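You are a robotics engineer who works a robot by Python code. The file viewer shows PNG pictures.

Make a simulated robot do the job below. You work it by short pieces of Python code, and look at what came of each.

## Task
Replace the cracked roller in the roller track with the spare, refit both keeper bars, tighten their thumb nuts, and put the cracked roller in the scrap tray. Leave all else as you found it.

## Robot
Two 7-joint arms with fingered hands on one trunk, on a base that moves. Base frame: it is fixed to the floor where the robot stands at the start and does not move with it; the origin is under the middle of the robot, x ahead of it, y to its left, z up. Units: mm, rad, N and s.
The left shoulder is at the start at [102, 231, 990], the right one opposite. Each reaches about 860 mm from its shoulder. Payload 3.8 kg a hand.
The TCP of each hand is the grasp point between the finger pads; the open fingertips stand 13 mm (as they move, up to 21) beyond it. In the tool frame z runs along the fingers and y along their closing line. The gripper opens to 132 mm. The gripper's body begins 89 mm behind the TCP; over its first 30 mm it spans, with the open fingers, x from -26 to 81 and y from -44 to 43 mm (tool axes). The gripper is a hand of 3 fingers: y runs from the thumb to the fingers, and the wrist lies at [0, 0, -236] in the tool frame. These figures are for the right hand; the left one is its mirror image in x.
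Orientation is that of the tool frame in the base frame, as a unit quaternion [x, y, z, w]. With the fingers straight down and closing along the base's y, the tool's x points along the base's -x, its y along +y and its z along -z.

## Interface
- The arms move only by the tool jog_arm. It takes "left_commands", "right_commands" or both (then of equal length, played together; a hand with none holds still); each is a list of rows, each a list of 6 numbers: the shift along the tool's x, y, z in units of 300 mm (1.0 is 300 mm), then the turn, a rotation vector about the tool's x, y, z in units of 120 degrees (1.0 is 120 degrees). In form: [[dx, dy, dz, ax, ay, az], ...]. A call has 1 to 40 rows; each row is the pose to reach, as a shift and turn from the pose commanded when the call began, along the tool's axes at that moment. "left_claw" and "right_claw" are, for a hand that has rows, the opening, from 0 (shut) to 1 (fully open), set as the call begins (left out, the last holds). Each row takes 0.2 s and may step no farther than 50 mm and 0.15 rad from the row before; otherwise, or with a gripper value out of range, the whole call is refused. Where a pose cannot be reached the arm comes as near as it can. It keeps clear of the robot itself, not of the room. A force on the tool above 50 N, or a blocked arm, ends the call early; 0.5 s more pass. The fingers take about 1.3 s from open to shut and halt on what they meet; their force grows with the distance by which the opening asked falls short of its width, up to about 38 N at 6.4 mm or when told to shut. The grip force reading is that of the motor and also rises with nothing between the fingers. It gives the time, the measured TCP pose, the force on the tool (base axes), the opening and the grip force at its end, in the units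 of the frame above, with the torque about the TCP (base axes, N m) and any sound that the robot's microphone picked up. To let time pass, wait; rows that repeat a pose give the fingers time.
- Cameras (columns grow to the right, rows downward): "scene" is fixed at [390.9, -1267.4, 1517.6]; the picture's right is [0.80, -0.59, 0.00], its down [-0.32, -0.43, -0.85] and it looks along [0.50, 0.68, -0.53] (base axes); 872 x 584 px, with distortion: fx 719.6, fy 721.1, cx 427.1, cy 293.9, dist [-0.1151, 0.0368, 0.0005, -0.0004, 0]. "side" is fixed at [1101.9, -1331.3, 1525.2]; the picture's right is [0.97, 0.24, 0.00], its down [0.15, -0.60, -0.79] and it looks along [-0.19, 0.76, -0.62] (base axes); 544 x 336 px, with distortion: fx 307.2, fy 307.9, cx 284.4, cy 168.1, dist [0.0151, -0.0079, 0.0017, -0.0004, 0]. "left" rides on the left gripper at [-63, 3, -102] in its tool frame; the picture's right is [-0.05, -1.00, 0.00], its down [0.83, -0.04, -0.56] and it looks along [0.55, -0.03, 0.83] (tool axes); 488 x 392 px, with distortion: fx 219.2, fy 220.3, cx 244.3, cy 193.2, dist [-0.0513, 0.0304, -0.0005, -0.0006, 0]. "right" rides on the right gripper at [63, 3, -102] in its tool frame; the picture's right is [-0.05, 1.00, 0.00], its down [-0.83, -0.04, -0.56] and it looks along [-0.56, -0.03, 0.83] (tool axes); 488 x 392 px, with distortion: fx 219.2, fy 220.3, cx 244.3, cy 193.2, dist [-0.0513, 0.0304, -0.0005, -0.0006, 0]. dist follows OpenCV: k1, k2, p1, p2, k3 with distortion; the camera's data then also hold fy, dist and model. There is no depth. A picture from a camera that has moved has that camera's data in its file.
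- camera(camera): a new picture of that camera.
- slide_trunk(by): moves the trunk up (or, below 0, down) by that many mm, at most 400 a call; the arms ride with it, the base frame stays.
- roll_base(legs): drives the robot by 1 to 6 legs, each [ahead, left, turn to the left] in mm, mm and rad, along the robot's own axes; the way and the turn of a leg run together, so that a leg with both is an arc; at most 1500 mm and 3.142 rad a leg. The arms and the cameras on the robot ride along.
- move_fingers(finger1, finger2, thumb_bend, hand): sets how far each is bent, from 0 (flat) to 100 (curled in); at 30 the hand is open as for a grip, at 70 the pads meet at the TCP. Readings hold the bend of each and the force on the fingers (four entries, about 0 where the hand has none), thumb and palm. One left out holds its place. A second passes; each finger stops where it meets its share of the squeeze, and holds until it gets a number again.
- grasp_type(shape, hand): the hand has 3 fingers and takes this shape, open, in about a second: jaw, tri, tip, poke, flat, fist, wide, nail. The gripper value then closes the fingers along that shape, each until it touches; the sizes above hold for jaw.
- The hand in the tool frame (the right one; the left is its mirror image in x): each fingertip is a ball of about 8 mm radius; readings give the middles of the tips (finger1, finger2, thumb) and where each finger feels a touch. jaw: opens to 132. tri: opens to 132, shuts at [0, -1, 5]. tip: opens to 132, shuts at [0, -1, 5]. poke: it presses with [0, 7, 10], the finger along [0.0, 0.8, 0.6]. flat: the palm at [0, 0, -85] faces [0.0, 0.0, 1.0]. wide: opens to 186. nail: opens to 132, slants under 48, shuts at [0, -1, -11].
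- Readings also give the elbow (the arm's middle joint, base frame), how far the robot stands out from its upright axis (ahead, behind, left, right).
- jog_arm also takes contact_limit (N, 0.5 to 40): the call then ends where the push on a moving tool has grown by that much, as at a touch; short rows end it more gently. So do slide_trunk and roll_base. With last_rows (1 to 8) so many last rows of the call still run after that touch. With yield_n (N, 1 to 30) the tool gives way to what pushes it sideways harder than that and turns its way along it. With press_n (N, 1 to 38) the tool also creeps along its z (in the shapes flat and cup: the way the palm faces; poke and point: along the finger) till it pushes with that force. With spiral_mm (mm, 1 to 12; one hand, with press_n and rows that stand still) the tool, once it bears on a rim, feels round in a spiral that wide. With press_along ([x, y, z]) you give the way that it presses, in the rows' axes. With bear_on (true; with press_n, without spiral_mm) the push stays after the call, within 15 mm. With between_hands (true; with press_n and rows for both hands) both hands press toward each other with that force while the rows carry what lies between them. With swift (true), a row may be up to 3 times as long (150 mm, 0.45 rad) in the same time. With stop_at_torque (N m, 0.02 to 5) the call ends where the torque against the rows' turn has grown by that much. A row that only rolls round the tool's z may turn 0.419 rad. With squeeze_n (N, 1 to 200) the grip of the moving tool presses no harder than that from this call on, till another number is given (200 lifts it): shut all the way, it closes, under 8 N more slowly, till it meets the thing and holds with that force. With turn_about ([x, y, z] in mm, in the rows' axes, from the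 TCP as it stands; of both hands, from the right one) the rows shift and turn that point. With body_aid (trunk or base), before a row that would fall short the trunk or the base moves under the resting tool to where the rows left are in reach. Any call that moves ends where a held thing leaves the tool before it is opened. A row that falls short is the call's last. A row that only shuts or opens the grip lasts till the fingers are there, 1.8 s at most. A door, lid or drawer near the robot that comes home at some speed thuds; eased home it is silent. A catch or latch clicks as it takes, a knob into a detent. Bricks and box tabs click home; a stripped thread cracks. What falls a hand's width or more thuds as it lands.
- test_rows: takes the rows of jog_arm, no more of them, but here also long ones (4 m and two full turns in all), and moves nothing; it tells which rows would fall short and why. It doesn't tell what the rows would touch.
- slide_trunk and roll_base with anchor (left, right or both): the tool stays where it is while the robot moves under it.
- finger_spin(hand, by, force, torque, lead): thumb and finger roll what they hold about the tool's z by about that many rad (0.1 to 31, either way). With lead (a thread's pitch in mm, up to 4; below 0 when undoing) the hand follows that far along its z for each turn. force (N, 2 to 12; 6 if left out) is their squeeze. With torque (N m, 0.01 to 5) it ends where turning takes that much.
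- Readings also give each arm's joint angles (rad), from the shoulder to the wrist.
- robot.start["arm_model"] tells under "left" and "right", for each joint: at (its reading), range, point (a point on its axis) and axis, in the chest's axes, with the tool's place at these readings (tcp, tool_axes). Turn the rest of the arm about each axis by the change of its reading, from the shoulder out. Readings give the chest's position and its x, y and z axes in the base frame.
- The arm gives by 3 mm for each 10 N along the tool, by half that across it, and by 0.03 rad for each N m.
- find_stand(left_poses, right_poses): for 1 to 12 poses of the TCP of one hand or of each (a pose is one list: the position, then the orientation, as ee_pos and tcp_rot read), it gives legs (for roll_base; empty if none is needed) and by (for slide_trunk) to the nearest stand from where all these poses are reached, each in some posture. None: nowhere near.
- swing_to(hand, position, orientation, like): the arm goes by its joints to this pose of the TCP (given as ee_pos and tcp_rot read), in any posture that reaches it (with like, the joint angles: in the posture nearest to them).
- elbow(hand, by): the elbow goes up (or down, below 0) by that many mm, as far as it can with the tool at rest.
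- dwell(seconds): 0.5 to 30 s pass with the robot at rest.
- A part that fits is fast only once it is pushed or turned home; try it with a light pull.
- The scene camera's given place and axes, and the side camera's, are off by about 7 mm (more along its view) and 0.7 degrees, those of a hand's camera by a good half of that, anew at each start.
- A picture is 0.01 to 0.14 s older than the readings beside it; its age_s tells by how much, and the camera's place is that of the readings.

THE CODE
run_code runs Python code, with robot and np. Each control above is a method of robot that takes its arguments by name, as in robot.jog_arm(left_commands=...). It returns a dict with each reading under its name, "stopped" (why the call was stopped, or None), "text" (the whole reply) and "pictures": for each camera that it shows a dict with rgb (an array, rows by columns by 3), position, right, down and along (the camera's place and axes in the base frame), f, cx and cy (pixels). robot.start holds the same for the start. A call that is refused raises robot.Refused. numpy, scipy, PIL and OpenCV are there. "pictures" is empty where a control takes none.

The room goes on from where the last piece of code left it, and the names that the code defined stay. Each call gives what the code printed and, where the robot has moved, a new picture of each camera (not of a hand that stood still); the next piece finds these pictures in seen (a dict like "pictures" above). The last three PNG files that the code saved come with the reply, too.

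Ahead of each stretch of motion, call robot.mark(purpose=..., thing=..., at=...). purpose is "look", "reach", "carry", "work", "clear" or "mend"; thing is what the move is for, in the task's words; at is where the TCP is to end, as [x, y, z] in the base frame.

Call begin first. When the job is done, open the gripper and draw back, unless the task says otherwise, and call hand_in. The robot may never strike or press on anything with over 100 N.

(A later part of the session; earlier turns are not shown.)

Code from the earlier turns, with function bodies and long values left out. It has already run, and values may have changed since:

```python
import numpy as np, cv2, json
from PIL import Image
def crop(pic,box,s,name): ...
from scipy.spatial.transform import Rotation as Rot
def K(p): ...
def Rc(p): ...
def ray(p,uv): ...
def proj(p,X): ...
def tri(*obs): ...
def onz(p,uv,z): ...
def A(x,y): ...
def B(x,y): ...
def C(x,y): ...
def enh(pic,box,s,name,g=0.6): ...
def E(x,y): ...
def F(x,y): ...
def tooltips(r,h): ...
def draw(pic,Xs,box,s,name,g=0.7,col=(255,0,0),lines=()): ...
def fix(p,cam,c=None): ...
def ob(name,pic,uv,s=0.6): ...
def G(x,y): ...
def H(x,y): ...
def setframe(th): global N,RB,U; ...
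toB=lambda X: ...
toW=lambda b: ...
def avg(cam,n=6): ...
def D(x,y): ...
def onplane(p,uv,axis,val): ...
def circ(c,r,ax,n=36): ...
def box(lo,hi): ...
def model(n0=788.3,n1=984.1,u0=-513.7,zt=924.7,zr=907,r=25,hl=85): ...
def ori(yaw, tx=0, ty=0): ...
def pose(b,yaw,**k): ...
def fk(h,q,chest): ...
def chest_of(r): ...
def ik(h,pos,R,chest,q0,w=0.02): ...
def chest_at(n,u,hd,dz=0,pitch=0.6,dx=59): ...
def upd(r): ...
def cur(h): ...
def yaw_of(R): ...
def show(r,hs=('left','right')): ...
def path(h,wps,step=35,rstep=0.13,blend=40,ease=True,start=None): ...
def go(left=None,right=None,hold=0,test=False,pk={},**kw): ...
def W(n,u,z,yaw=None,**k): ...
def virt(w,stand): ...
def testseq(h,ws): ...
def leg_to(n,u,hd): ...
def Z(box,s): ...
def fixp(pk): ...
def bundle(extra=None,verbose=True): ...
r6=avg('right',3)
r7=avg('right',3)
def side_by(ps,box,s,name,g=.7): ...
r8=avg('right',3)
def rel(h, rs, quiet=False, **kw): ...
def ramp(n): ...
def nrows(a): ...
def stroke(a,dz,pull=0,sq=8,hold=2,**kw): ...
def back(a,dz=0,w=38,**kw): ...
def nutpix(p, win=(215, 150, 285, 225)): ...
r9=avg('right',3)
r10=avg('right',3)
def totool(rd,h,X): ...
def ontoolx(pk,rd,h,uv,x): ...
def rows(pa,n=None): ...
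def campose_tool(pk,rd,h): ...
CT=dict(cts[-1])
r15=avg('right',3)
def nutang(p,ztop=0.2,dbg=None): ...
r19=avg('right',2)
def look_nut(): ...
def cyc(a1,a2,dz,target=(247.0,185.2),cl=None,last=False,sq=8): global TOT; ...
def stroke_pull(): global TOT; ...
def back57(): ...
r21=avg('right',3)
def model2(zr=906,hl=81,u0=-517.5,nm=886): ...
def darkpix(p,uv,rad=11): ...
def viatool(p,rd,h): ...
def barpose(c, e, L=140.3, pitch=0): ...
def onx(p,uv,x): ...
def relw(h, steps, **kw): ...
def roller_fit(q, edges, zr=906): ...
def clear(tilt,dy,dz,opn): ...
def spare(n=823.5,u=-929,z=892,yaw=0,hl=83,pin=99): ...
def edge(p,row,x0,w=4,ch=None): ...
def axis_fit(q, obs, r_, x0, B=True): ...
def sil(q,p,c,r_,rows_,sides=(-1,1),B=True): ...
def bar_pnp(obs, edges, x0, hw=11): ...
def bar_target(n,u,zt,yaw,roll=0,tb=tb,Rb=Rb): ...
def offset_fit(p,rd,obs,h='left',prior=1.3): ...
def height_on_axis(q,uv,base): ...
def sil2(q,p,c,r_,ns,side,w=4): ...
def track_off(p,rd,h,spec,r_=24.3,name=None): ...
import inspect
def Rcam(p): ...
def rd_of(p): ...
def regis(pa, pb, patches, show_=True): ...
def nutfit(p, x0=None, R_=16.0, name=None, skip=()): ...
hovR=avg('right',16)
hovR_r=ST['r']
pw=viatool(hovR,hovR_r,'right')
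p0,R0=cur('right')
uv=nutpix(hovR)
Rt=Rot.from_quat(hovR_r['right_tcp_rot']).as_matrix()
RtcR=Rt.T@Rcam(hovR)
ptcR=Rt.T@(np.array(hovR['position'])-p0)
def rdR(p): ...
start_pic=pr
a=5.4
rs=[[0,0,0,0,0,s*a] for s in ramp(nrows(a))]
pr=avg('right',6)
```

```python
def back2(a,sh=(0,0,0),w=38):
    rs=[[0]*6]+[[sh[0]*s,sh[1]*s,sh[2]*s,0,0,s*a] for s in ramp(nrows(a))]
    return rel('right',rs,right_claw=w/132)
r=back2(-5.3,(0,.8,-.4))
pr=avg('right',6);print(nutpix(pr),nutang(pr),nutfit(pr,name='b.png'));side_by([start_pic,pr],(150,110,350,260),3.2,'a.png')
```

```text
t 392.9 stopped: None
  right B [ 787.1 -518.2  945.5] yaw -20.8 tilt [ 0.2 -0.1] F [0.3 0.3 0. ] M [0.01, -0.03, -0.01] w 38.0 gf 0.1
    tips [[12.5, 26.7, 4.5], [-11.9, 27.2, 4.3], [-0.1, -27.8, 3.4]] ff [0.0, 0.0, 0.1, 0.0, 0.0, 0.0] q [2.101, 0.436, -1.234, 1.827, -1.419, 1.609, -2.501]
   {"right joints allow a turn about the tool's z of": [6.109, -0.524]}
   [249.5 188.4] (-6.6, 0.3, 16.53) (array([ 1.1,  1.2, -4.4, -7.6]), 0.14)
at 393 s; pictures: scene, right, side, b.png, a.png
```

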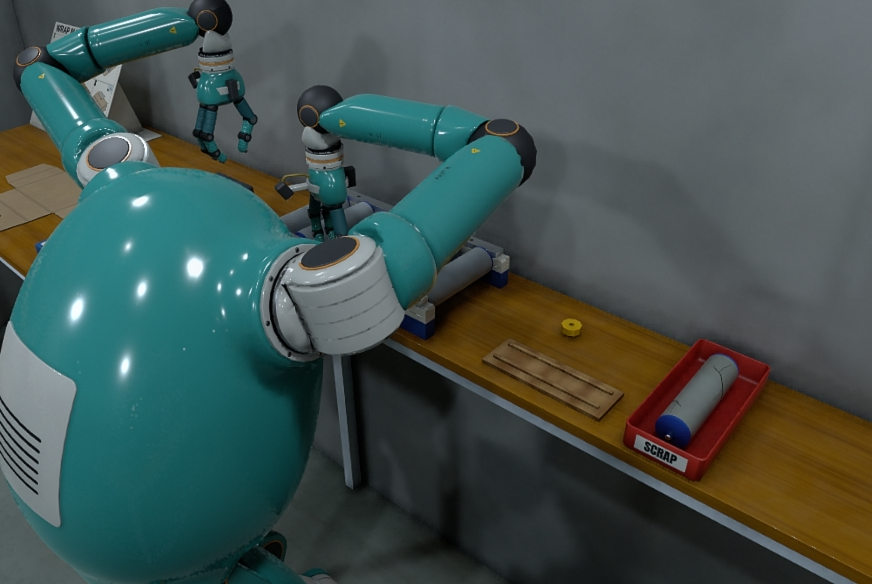

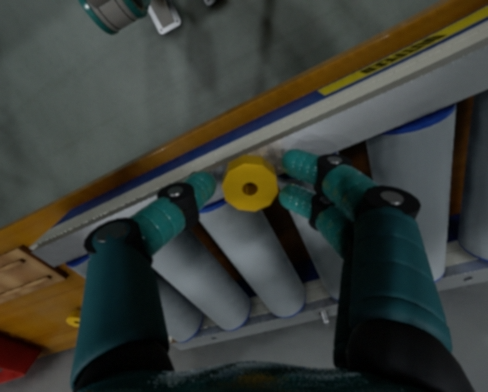

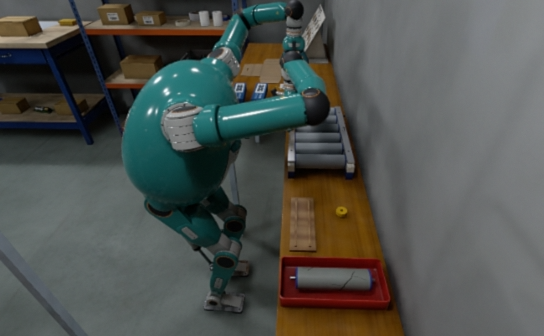

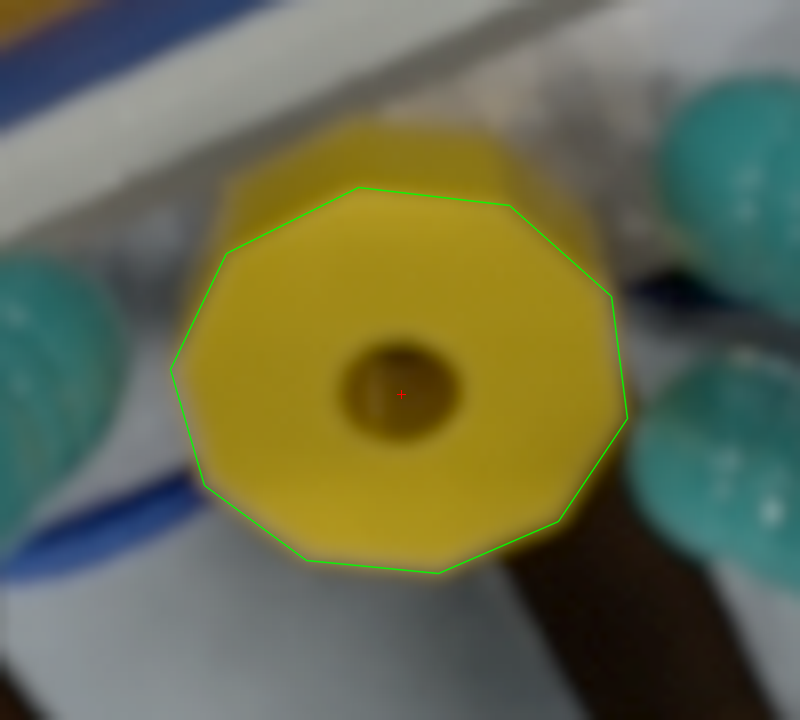

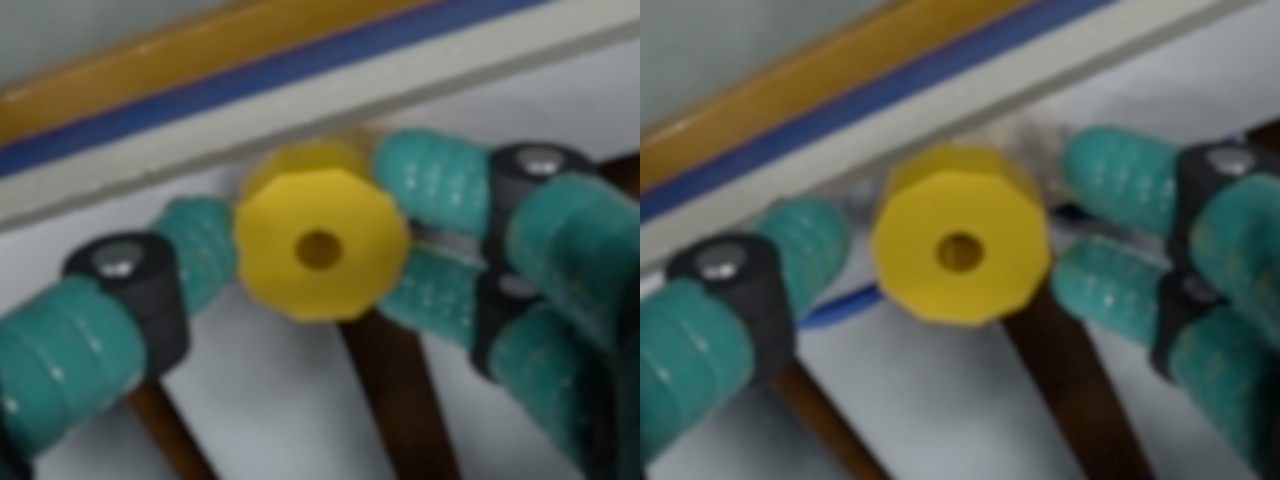

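```python
def stroke2(a,corr=(0,0,0),sq=14,tq=.15,step=None,**kw):
    c=np.array(corr,float);n=nrows(a) if step is None else int(np.ceil(abs(a)/step))+1
    rs=[list(c)+[0,0,0]]*2+[[c[0],c[1],c[2]+s*a/(2*np.pi)*1.25,0,0,s*a] for s in ramp(n)]
    return rel('right',rs,right_claw=0,squeeze_n=sq,stop_at_torque=tq,**kw)
r=stroke2(5.3,(-.3,1.1,-1.3))
pr=avg('right',6);print(nutpix(pr),nutang(pr))
if r['stopped'] is None:
    r=back2(-5.3)
    pr=avg('right',6);print(nutpix(pr),nutang(pr),nutfit(pr));side_by([start_pic,pr],(150,110,350,260),3.2,'a.png')
```

```text
t 396.5 stopped: None
  right B [ 787.6 -516.4  945.5] yaw 35.3 tilt [ 0.5 -0.1] F [-2.4 -2.6  0.1] M [-0.01, 0.02, 0.03] w 25.2 gf 14.2
    tips [[12.3, 17.8, 3.3], [-12.3, 18.0, 5.2], [0.5, -20.5, 3.9]] ff [6.9, 5.6, 0.1, 0.0, 11.2, 0.0] q [2.552, 0.476, -1.723, 1.826, -1.047, 1.131, 2.634]
   {'right_touch': [[8.5, 14.6, 4.2], [-7.5, 13.1, 5.0], [-0.2, -14.6, 3.4]], "right joints allow a turn about the tool's z of": [0.698, -5.76]}
   [248.5 187.2] (-15.0, 0.16, 16.2)
t 400.8 stopped: None
  right B [ 787.4 -517.   946.9] yaw -20.6 tilt [ 0.3 -0.1] F [ 0.1  1.  -0.9] M [0.01, -0.02, 0.0] w 38.5 gf 0.1
    tips [[12.3, 26.8, 5.6], [-11.8, 27.2, 4.9], [-0.1, -28.1, 4.4]] ff [0.0, 0.1, 0.0, 0.0, 0.0, 0.1] q [2.101, 0.431, -1.227, 1.82, -1.419, 1.616, -2.506]
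   {"right joints allow a turn about the tool's z of": [6.109, -0.524]}
   [247.3 184. ] (-5.0, 0.31, 16.0) (array([ 2.5,  0. , -1.7, -5.9]), 0.78)
at 401 s; pictures: scene, side, a.png
```

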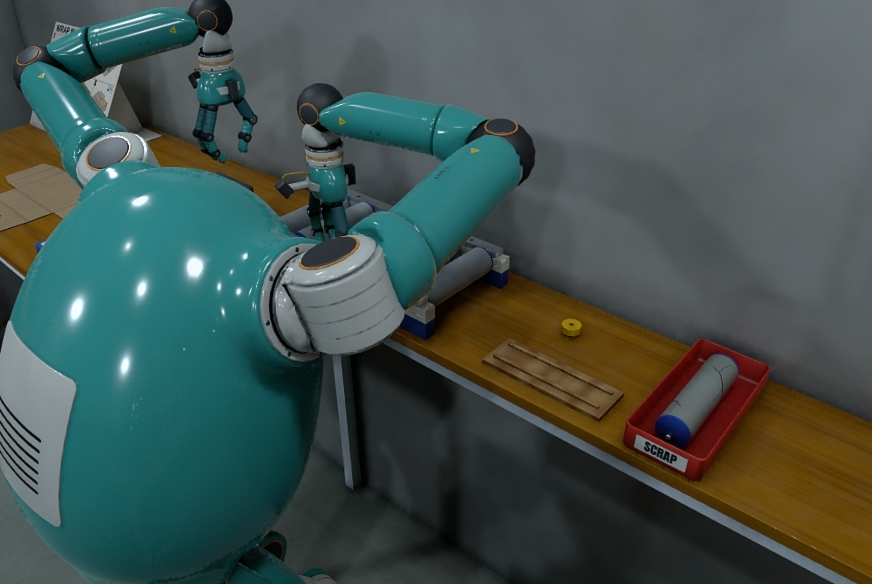

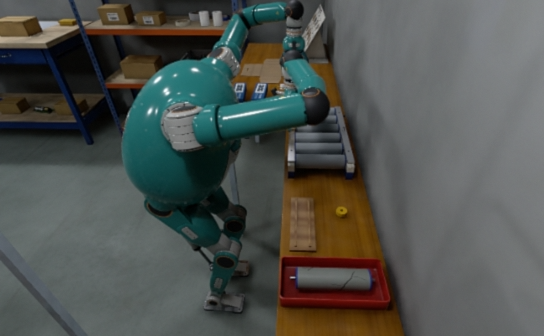

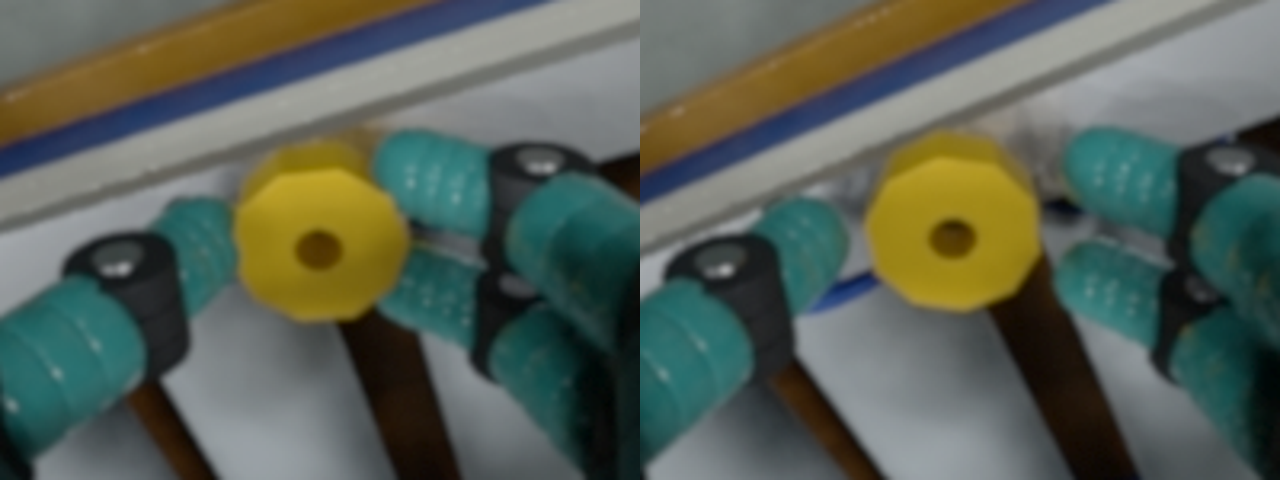

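```python
def nstroke(corr,**kw):
    r=stroke2(5.3,corr,**kw)
    pr=avg('right',4);print(nutpix(pr),nutang(pr))
    if r['stopped'] is None and abs(toB(r['right_moment'])[2])<.12:
        r=back2(-5.3)
        pr=avg('right',6);print(nutpix(pr),nutang(pr),nutfit(pr))
    side_by([start_pic,pr],(150,110,350,260),3.2,'a.png');return r,pr
r,pr=nstroke((1.1,-.2,0))
```

```text
t 404.4 stopped: None
  right B [ 787.4 -517.1  944.5] yaw 35.4 tilt [ 0.3 -0.4] F [-0.5 -2.8  0.4] M [0.02, 0.03, -0.01] w 24.7 gf 14.1
    tips [[11.9, 17.2, 4.7], [-11.7, 17.2, 5.3], [0.0, -22.0, 3.4]] ff [6.7, 6.0, 0.0, 0.0, 12.8, 0.0] q [2.543, 0.476, -1.707, 1.826, -1.056, 1.148, 2.639]
   {'right_touch': [[7.8, 13.6, 4.6], [-9.4, 13.5, 4.5], [1.8, -16.2, 3.8]], "right joints allow a turn about the tool's z of": [0.698, -5.76]}
   [248.1 188.4] (2.9, 0.08, 16.19)
t 408.7 stopped: None
  right B [ 787.2 -516.8  946.6] yaw -20.5 tilt [0.1 0.1] F [ 0.1 -0.2  0.7] M [-0.01, -0.02, -0.01] w 37.9 gf 0.1
    tips [[11.4, 27.8, 5.7], [-12.3, 27.1, 6.0], [-0.1, -28.6, 3.6]] ff [0.1, 0.0, 0.0, 0.0, 0.0, 0.0] q [2.101, 0.431, -1.23, 1.824, -1.417, 1.613, -2.505]
   {"right joints allow a turn about the tool's z of": [6.109, -0.524]}
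   [247.6 188.1] (-8.5, 0.26, 16.23) (array([  0.2,   0.1,  -2.5, -11.1]), 0.48)
at 409 s; pictures: scene, side, a.png
```

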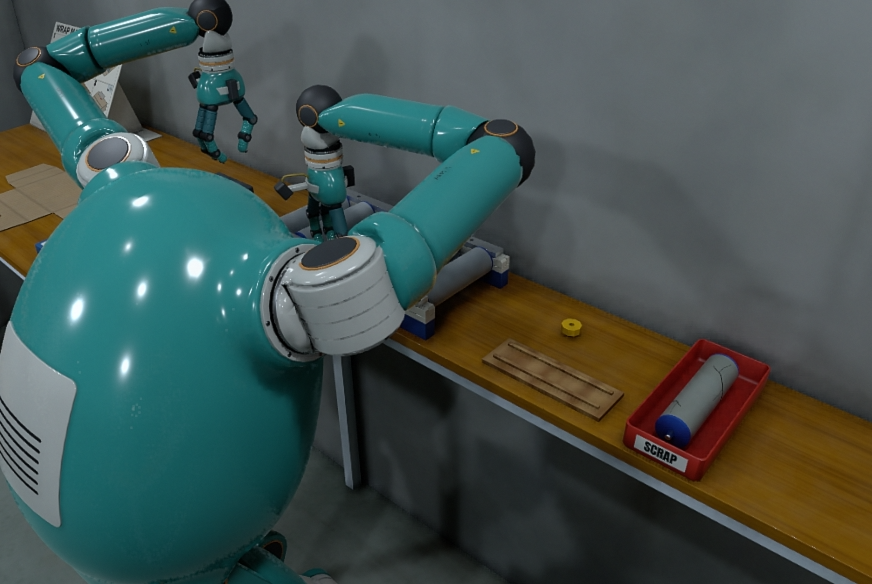

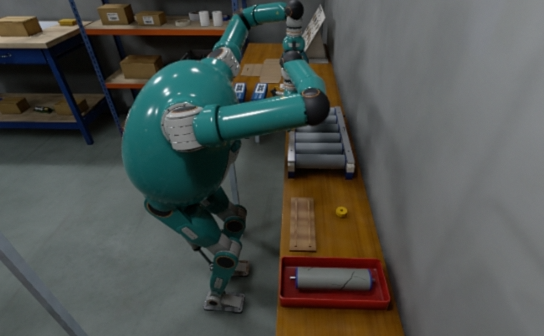

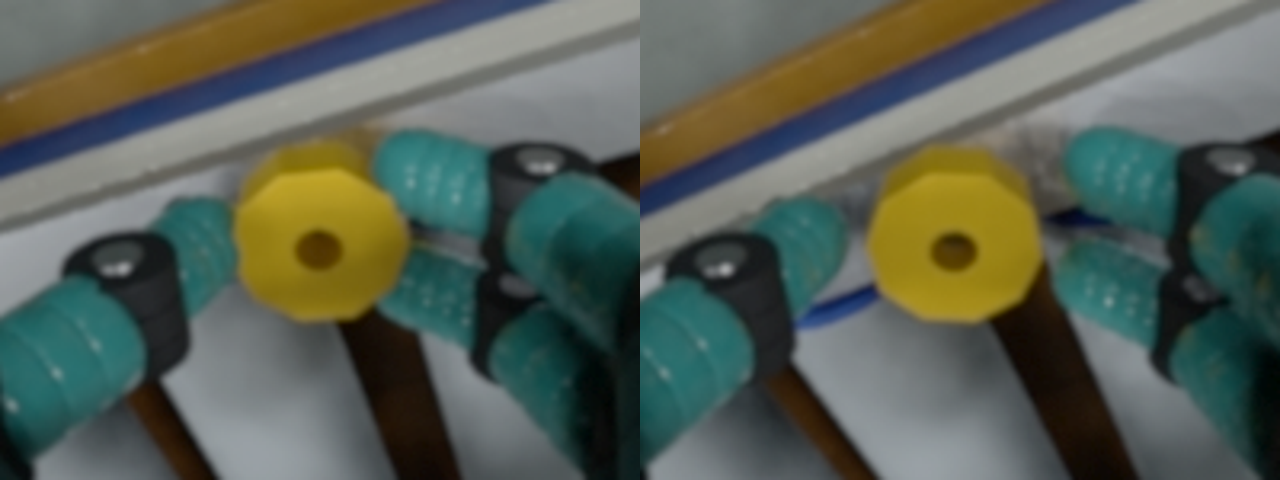

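```python
pr=avg('right',12)
def bore(p,s=14,h=12):
    uv=nutpix(p);M=np.array([[s,0,h*s-s*uv[0]],[0,s,h*s-s*uv[1]]]);im=cv2.warpAffine(p['rgb'],M,(2*h*s,2*h*s),flags=cv2.INTER_CUBIC).astype(float)
    return (255*np.clip(im/np.percentile(im[...,0],90),0,1)**.8).astype(np.uint8)
Image.fromarray(np.vstack([np.hstack([bore(p_) for p_ in (r15,r6,r8,r9)]),np.hstack([bore(p_) for p_ in (hovR,start_pic,pr,r19)])])).save('a.png')
pl=avg('left',16);crop(pl,(200,255,270,325),12,'b.png')
```

```text
at 409 s; pictures: a.png, b.png
```

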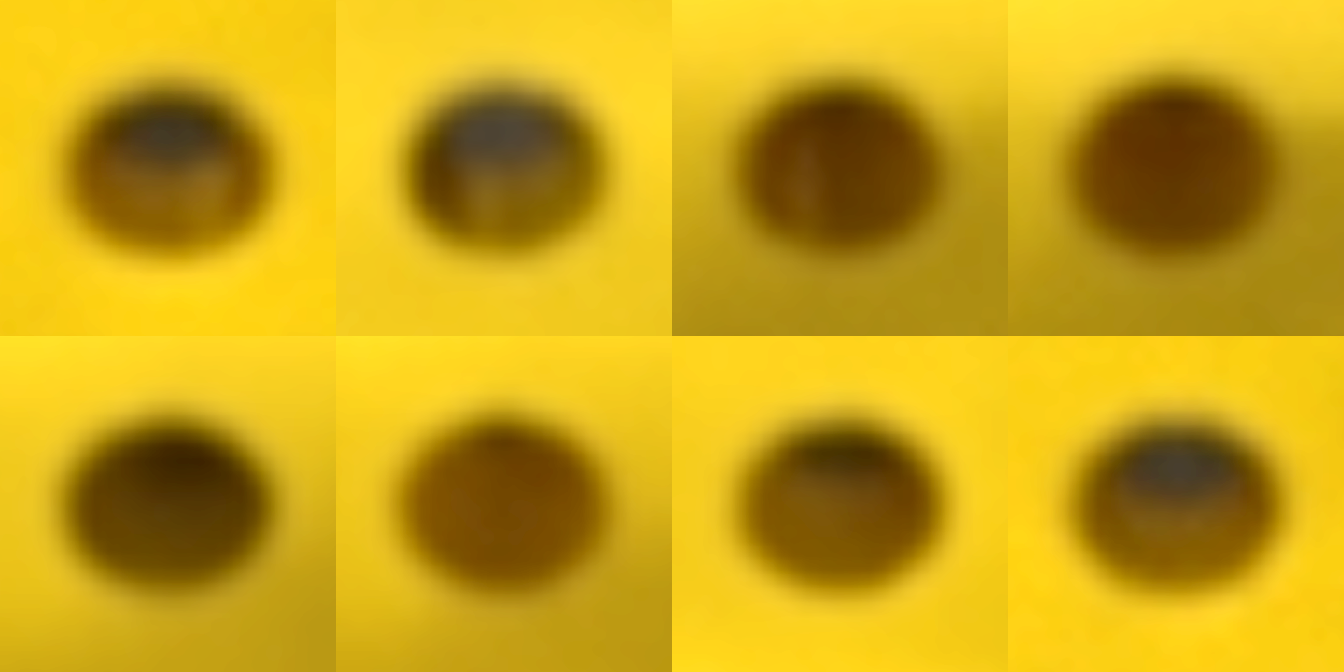

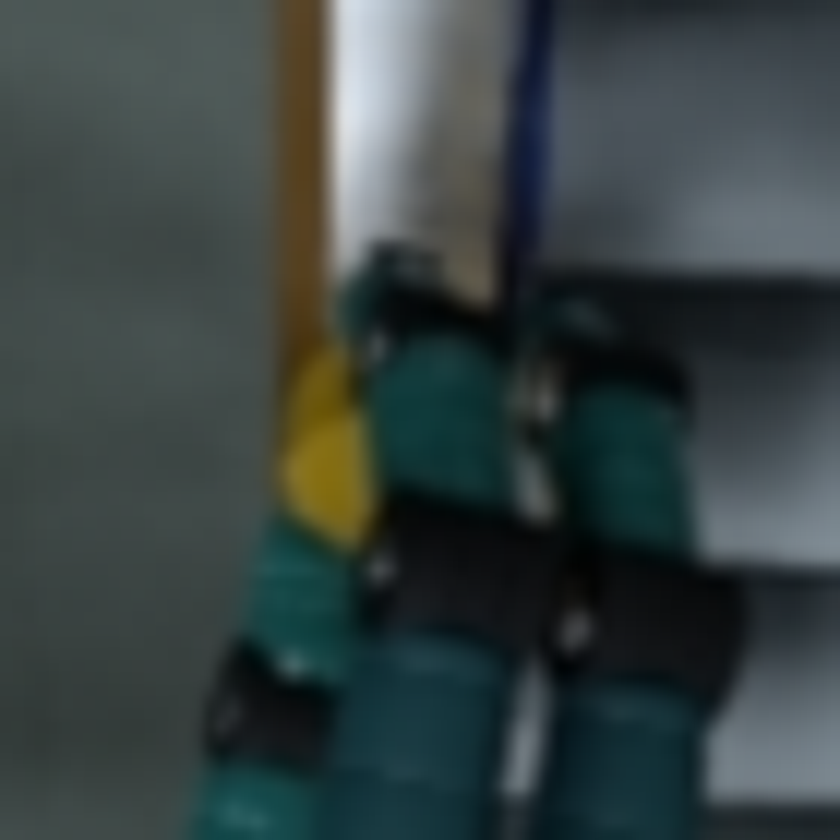

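```python
r,pr=nstroke((-.4,.1,-.3))
Image.fromarray(np.hstack([bore(p_) for p_ in (r15,r6,avg('right',8))])).save('b.png')
```

```text
t 412.8 stopped: None
  right B [ 786.9 -517.4  944.4] yaw 35.2 tilt [ 0.3 -0.2] F [ 0.1 -3.9  0.1] M [-0.05, 0.03, 0.03] w 23.1 gf 14.0
    tips [[11.9, 16.8, 5.2], [-11.7, 17.9, 5.3], [0.3, -21.6, 3.5]] ff [7.3, 5.5, 0.0, 0.0, 14.0, 0.0] q [2.524, 0.478, -1.688, 1.826, -1.073, 1.164, 2.655]
   {'right_touch': [[7.9, 12.0, 5.8], [-8.2, 12.7, 4.9], [-0.1, -15.1, 3.9]], "right joints allow a turn about the tool's z of": [0.698, -5.76]}
   [247.7 187.3] (-11.7, 0.29, 16.15)
t 417.2 stopped: None
  right B [ 787.2 -516.9  942.7] yaw -20.6 tilt [0.3 0. ] F [1.  0.3 0.6] M [-0.02, 0.02, -0.01] w 37.8 gf 0.0
    tips [[12.6, 25.8, 4.9], [-12.2, 26.9, 5.6], [-0.1, -27.9, 3.9]] ff [0.0, 0.0, 0.1, 0.1, 0.0, 0.0] q [2.096, 0.429, -1.237, 1.822, -1.428, 1.606, -2.506]
   {"right joints allow a turn about the tool's z of": [6.109, -0.524]}
   [246.5 187.3] (-3.6, 0.27, 16.29) (array([ 1.3, -0.5, -3.4, -0.1]), 0.53)
at 417 s; pictures: scene, side, a.png, b.png
```

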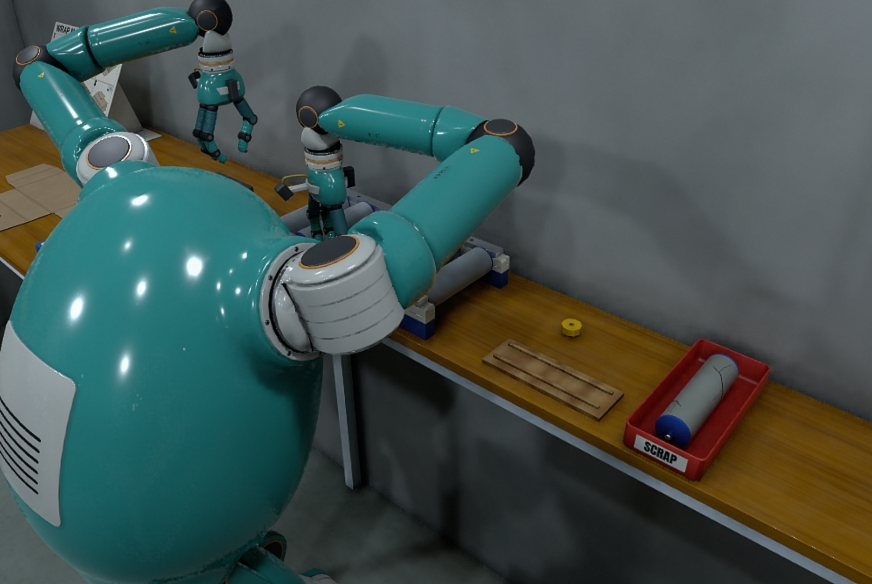

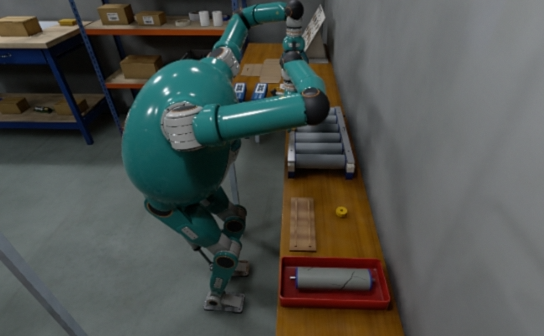

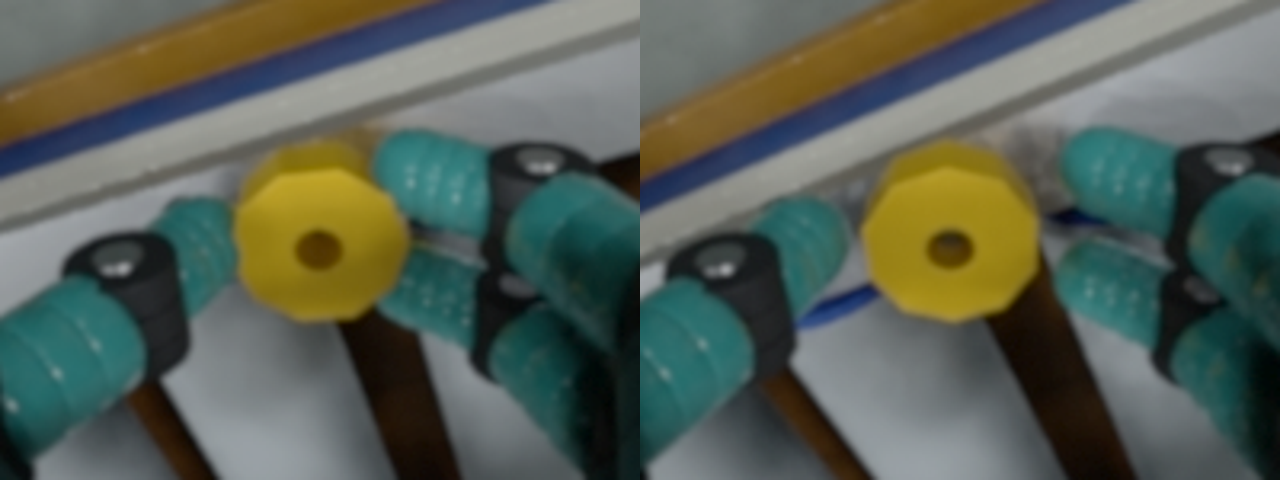

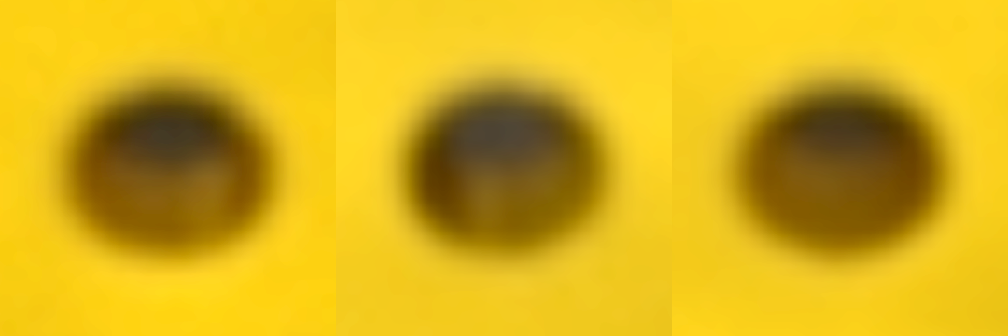

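```python
r,pr=nstroke((0,-.5,-.3),step=.3,tq=.15)
print(r['text'].split('\n')[-3:])
Image.fromarray(np.hstack([bore(p_) for p_ in (r15,r6,avg('right',8))])).save('b.png')
```

```text
t 422.6 stopped: None
  right B [ 786.8 -518.   943.5] yaw 35.8 tilt [ 0.5 -0. ] F [ 0.5 -0.7  0.1] M [0.04, 0.03, 0.09] w 25.0 gf 14.4
    tips [[12.5, 16.5, 4.6], [-12.1, 18.0, 5.0], [0.0, -21.6, 2.9]] ff [7.9, 5.9, 0.0, 0.0, 11.9, 0.1] q [2.519, 0.48, -1.688, 1.831, -1.084, 1.159, 2.651]
   {'right_touch': [[9.2, 11.8, 3.8], [-8.1, 14.9, 4.7], [-1.0, -15.1, 2.6]], "right joints allow a turn about the tool's z of": [0.698, -5.76]}
   [247.7 187. ] (-9.1, 0.32, 16.08)
t 426.9 stopped: None
  right B [ 786.9 -515.4  944.9] yaw -20.5 tilt [0.4 0.1] F [-0.2  1.  -0.5] M [-0.0, -0.02, 0.05] w 38.6 gf 0.2
    tips [[12.5, 26.4, 5.2], [-11.9, 27.0, 5.5], [-0.1, -27.9, 4.3]] ff [0.1, 0.1, 0.0, 0.0, 0.0, 0.1] q [2.108, 0.429, -1.239, 1.822, -1.419, 1.604, -2.503]
   {"right joints allow a turn about the tool's z of": [6.109, -0.524]}
   [246.1 188. ] (-0.6, 0.14, 16.18) (array([ 0.4, -0.7, -2.5,  4. ]), 0.62)
['stands out: [460.0, 280.0, 616.0, 301.0]', 'chest position: [596.2, -495.2, 1104.5]', 'chest axes: [[0.899, 0.191, -0.3941], [-0.2078, 0.9782, 0.0], [0.3855, 0.0819, 0.9191]]']
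at 427 s; pictures: scene, side, a.png, b.png
```

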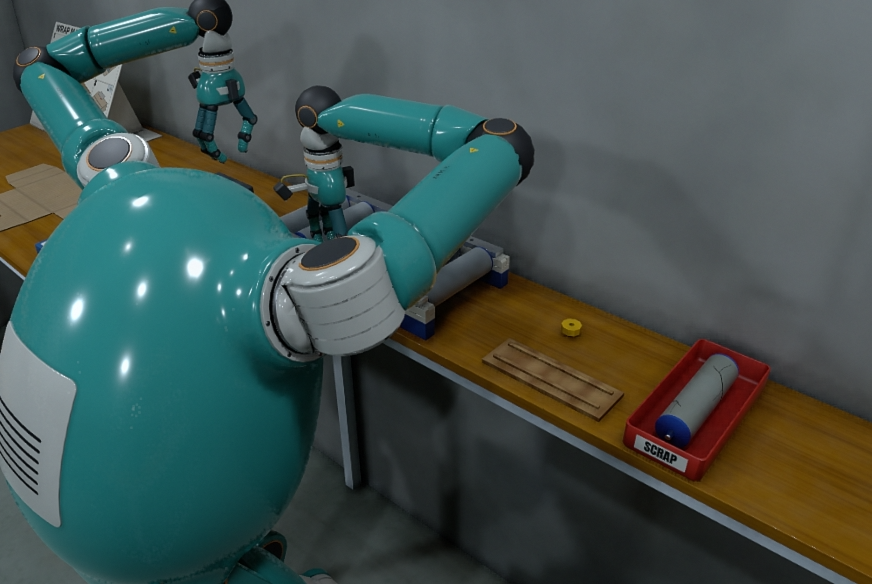

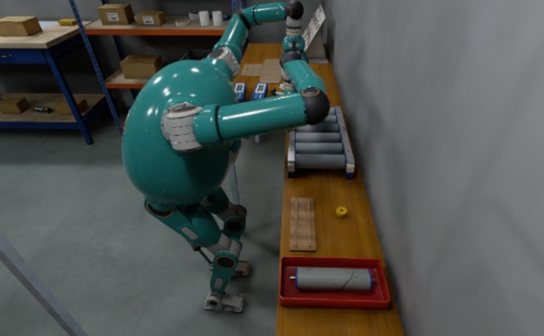

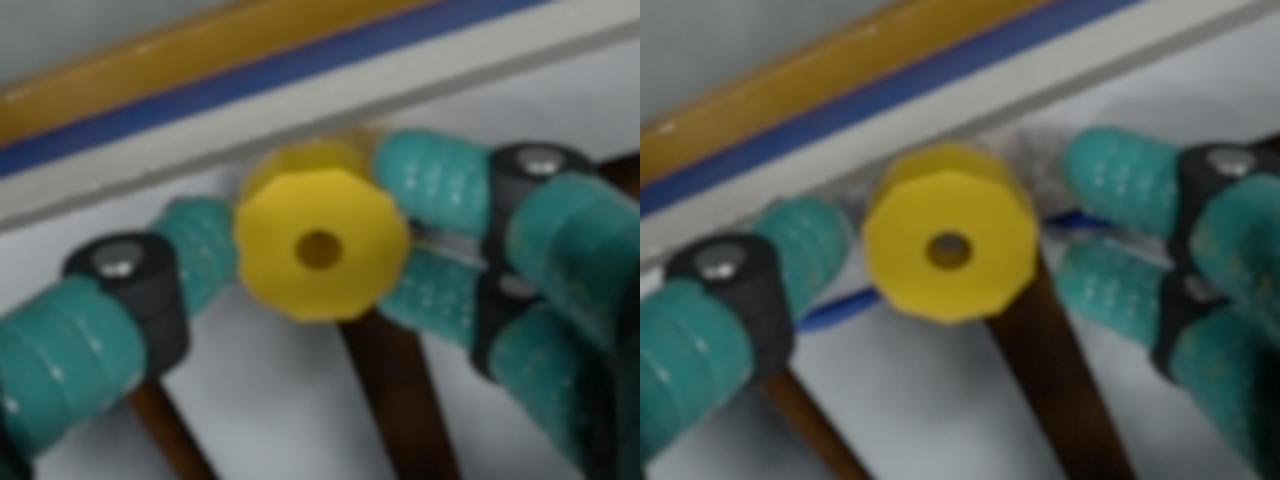

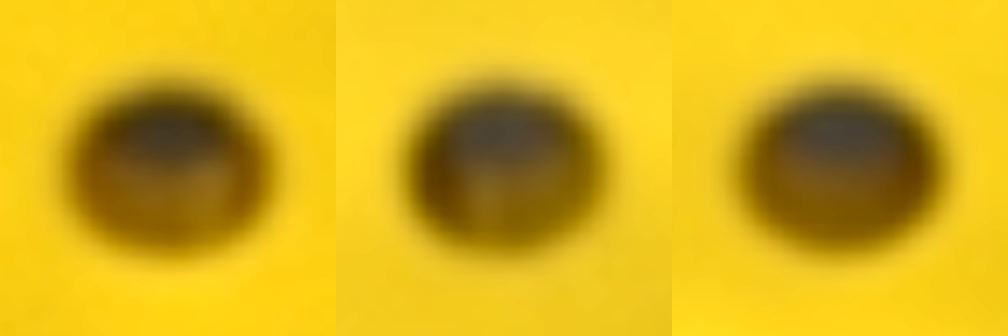

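```python
c=[-.3,-.6,-.4];ang0=nutang(avg('right',6));y0=yaw_of(cur('right')[1])[0]
rs=[c+[0,0,0]]*4+[[c[0],c[1],c[2]+.2*a,0,0,a] for a in np.arange(1,25)*.09]
r=rel('right',rs,right_claw=0,squeeze_n=25,stop_at_torque=.35)
pr=avg('right',6);print(y0,ang0,nutpix(pr),nutang(pr));side_by([start_pic,pr],(150,110,350,260),3.2,'a.png')
```

```text
t 434.8 stopped: stopped in row 20 (right hand): the torque grew by the amount asked; the commanded pose is now the measured one
  right B [ 787.1 -515.3  944.6] yaw -96.5 tilt [0.7 0.2] F [ 2.2  1.6 -0.5] M [-0.02, -0.05, 0.2] w 24.9 gf 25.0
    tips [[11.7, 15.3, 4.5], [-11.9, 17.9, 5.3], [0.3, -21.5, 3.2]] ff [14.9, 12.2, 0.0, 0.0, 19.9, 0.0] q [2.173, 0.454, -1.311, 1.831, -1.375, 1.524, -1.185]
   {'right_touch': [[7.6, 11.7, 4.1], [-7.8, 14.2, 4.6], [0.7, -15.6, 3.5]], "right joints allow a turn about the tool's z of": [4.712, -1.745], 'stopped in row 20 (right hand)': 'the torque grew by the amount asked; the commanded pose is now the measured one'}
   -20.535451612434215 (-0.8, 0.15, 16.17) [247.4 190.7] (-9.7, 0.13, 15.11)
at 435 s; pictures: scene, right, side, a.png
```

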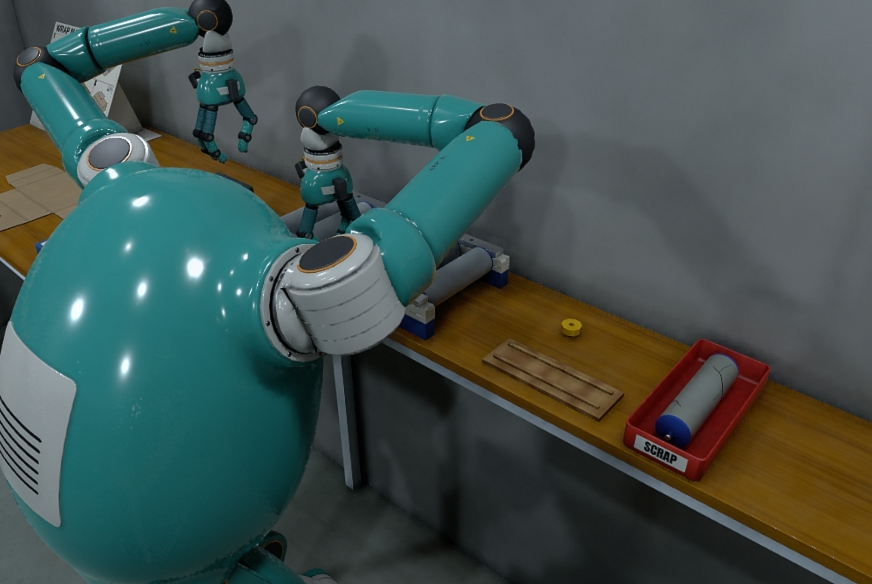

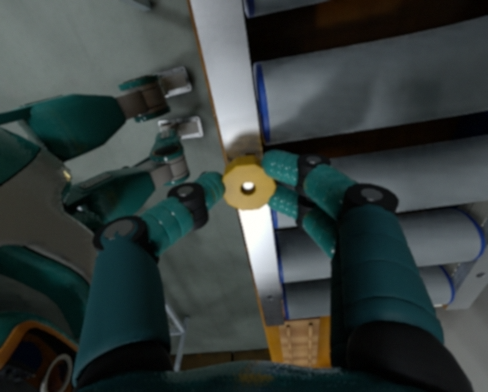

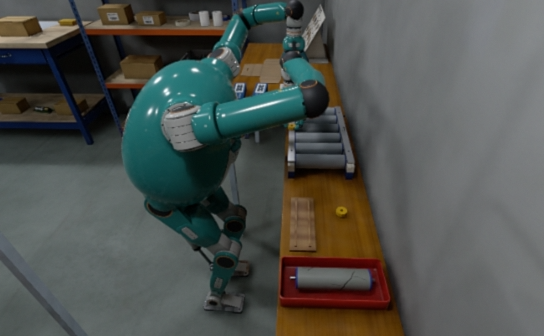

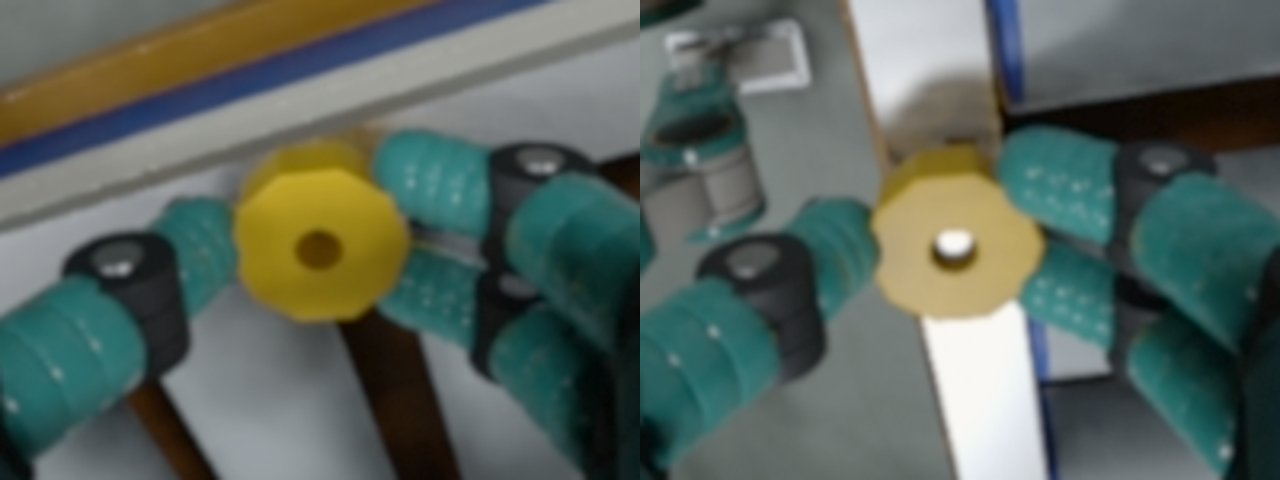

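```python
pa_=avg('right',8);y0=yaw_of(cur('right')[1])[0]
rs=[[0,0,0,0,0,a] for a in np.arange(1,11)*.04]
r=rel('right',rs,stop_at_torque=.28)
pr=avg('right',8);print(y0,nutang(pa_),nutang(pr));side_by([pa_,pr],(190,130,310,240),5.3,'a.png')
```

```text
t 438.1 stopped: None
  right B [ 787.7 -515.   944.6] yaw -118.8 tilt [0.6 0.3] F [ 3.8  3.8 -0.5] M [0.0, -0.07, 0.45] w 24.9 gf 25.5
    tips [[11.7, 15.3, 4.5], [-11.9, 17.9, 5.3], [0.3, -21.5, 3.2]] ff [17.9, 12.9, 0.0, 0.0, 22.1, 0.0] q [2.19, 0.457, -1.33, 1.827, -1.361, 1.504, -0.803]
   {'right_touch': [[8.1, 12.5, 3.8], [-9.3, 13.9, 5.2], [0.8, -15.6, 3.0]], "right joints allow a turn about the tool's z of": [4.363, -2.094]}
   -96.54817662337643 (-9.8, 0.13, 15.11) (10.9, 0.19, 15.27)
at 438 s; pictures: scene, right, side, a.png
```

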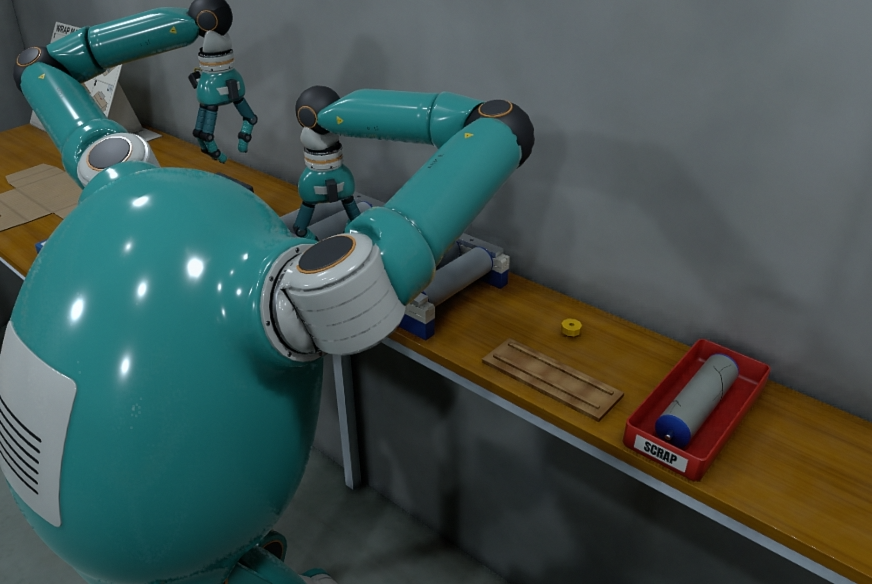

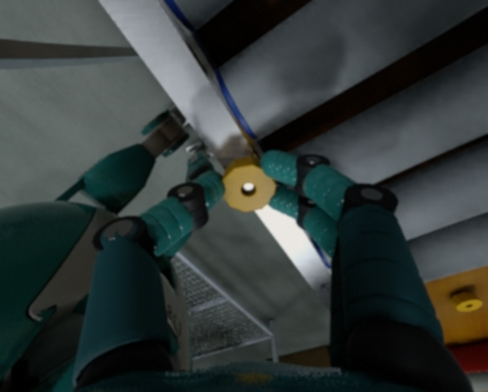

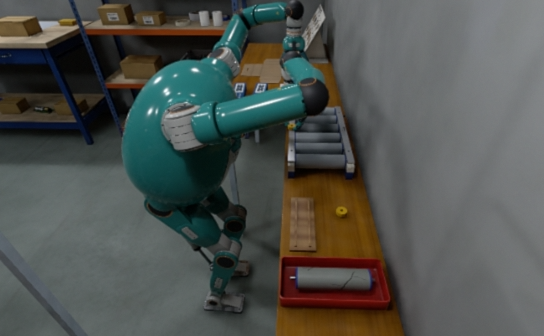

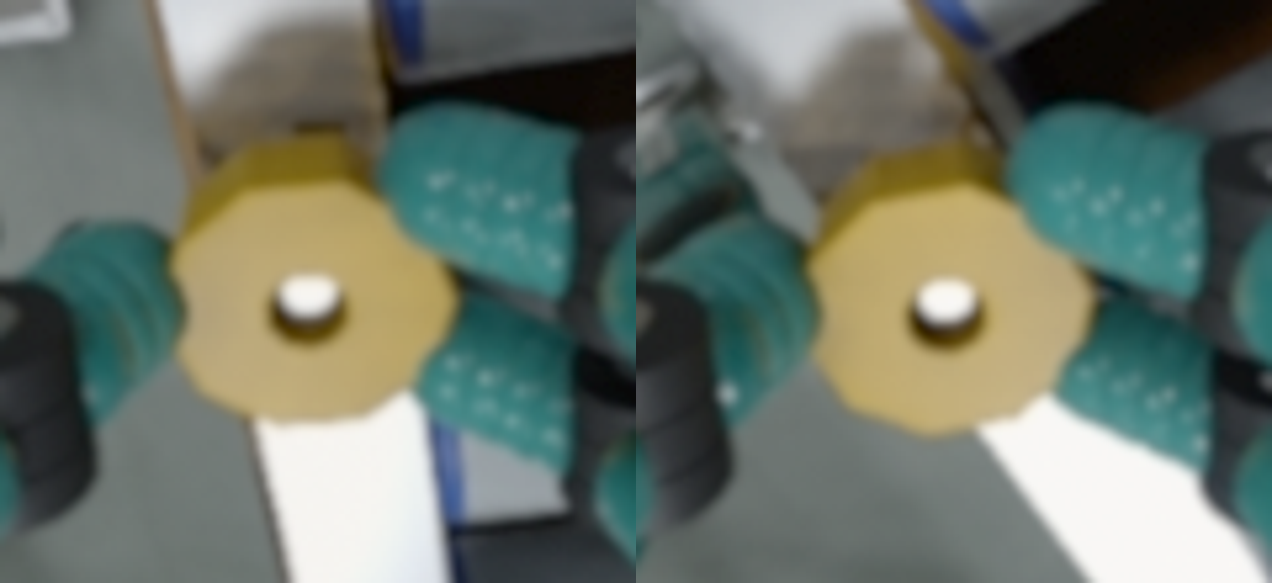

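```python
robot.mark(purpose='clear',thing='thumb nut',at=toW((788,-517,978)).tolist())
r=rel('right',[[0]*6]+[[0,0,-z_,0,0,0] for z_ in (5,18,33)],right_claw=44/132)
nearDone=avg('right',8);crop(nearDone,(0,0,488,392),2,'b.png')
print(toB(np.array(r21['position'])),yaw_of(Rot.from_quat(rdR(r21)['right_tcp_rot'])),toB(rdR(r21)['right_ee_pos']))
wr=[W(815,-600,1005,195),W(890,-790,995,105),W(930,-880,950,50),W(937.6,-894.4,912,33)]
r=go(right=wr,test=True,pk=dict(rstep=.14))
```

```text
t 440.6 stopped: None
  right B [ 788.1 -518.   976.9] yaw -119.8 tilt [0.8 0.2] F [0.5 0.7 0.5] M [0.03, 0.03, 0.0] w 43.6 gf 0.0
    tips [[12.8, 29.9, 5.0], [-12.5, 30.7, 4.9], [-0.8, -30.9, 3.9]] ff [0.0, 0.1, 0.1, 0.0, 0.0, 0.1] q [2.234, 0.478, -1.283, 1.812, -1.302, 1.552, -0.799]
   {"right joints allow a turn about the tool's z of": [4.363, -2.094]}
   [ 886.1 -931.3 1010.5] (np.float64(37.17138747395292), array([0.2, 0. ])) [ 937.1 -898.1  909.6]
28 every row is in reach
right fingertips at the last pose, as now bent (base frame): [[1076.0, -659.0, 907.0], [1093.0, -642.0, 907.0], [1128.0, -693.0, 908.0]]
at 441 s; pictures: scene, right, side, b.png
```

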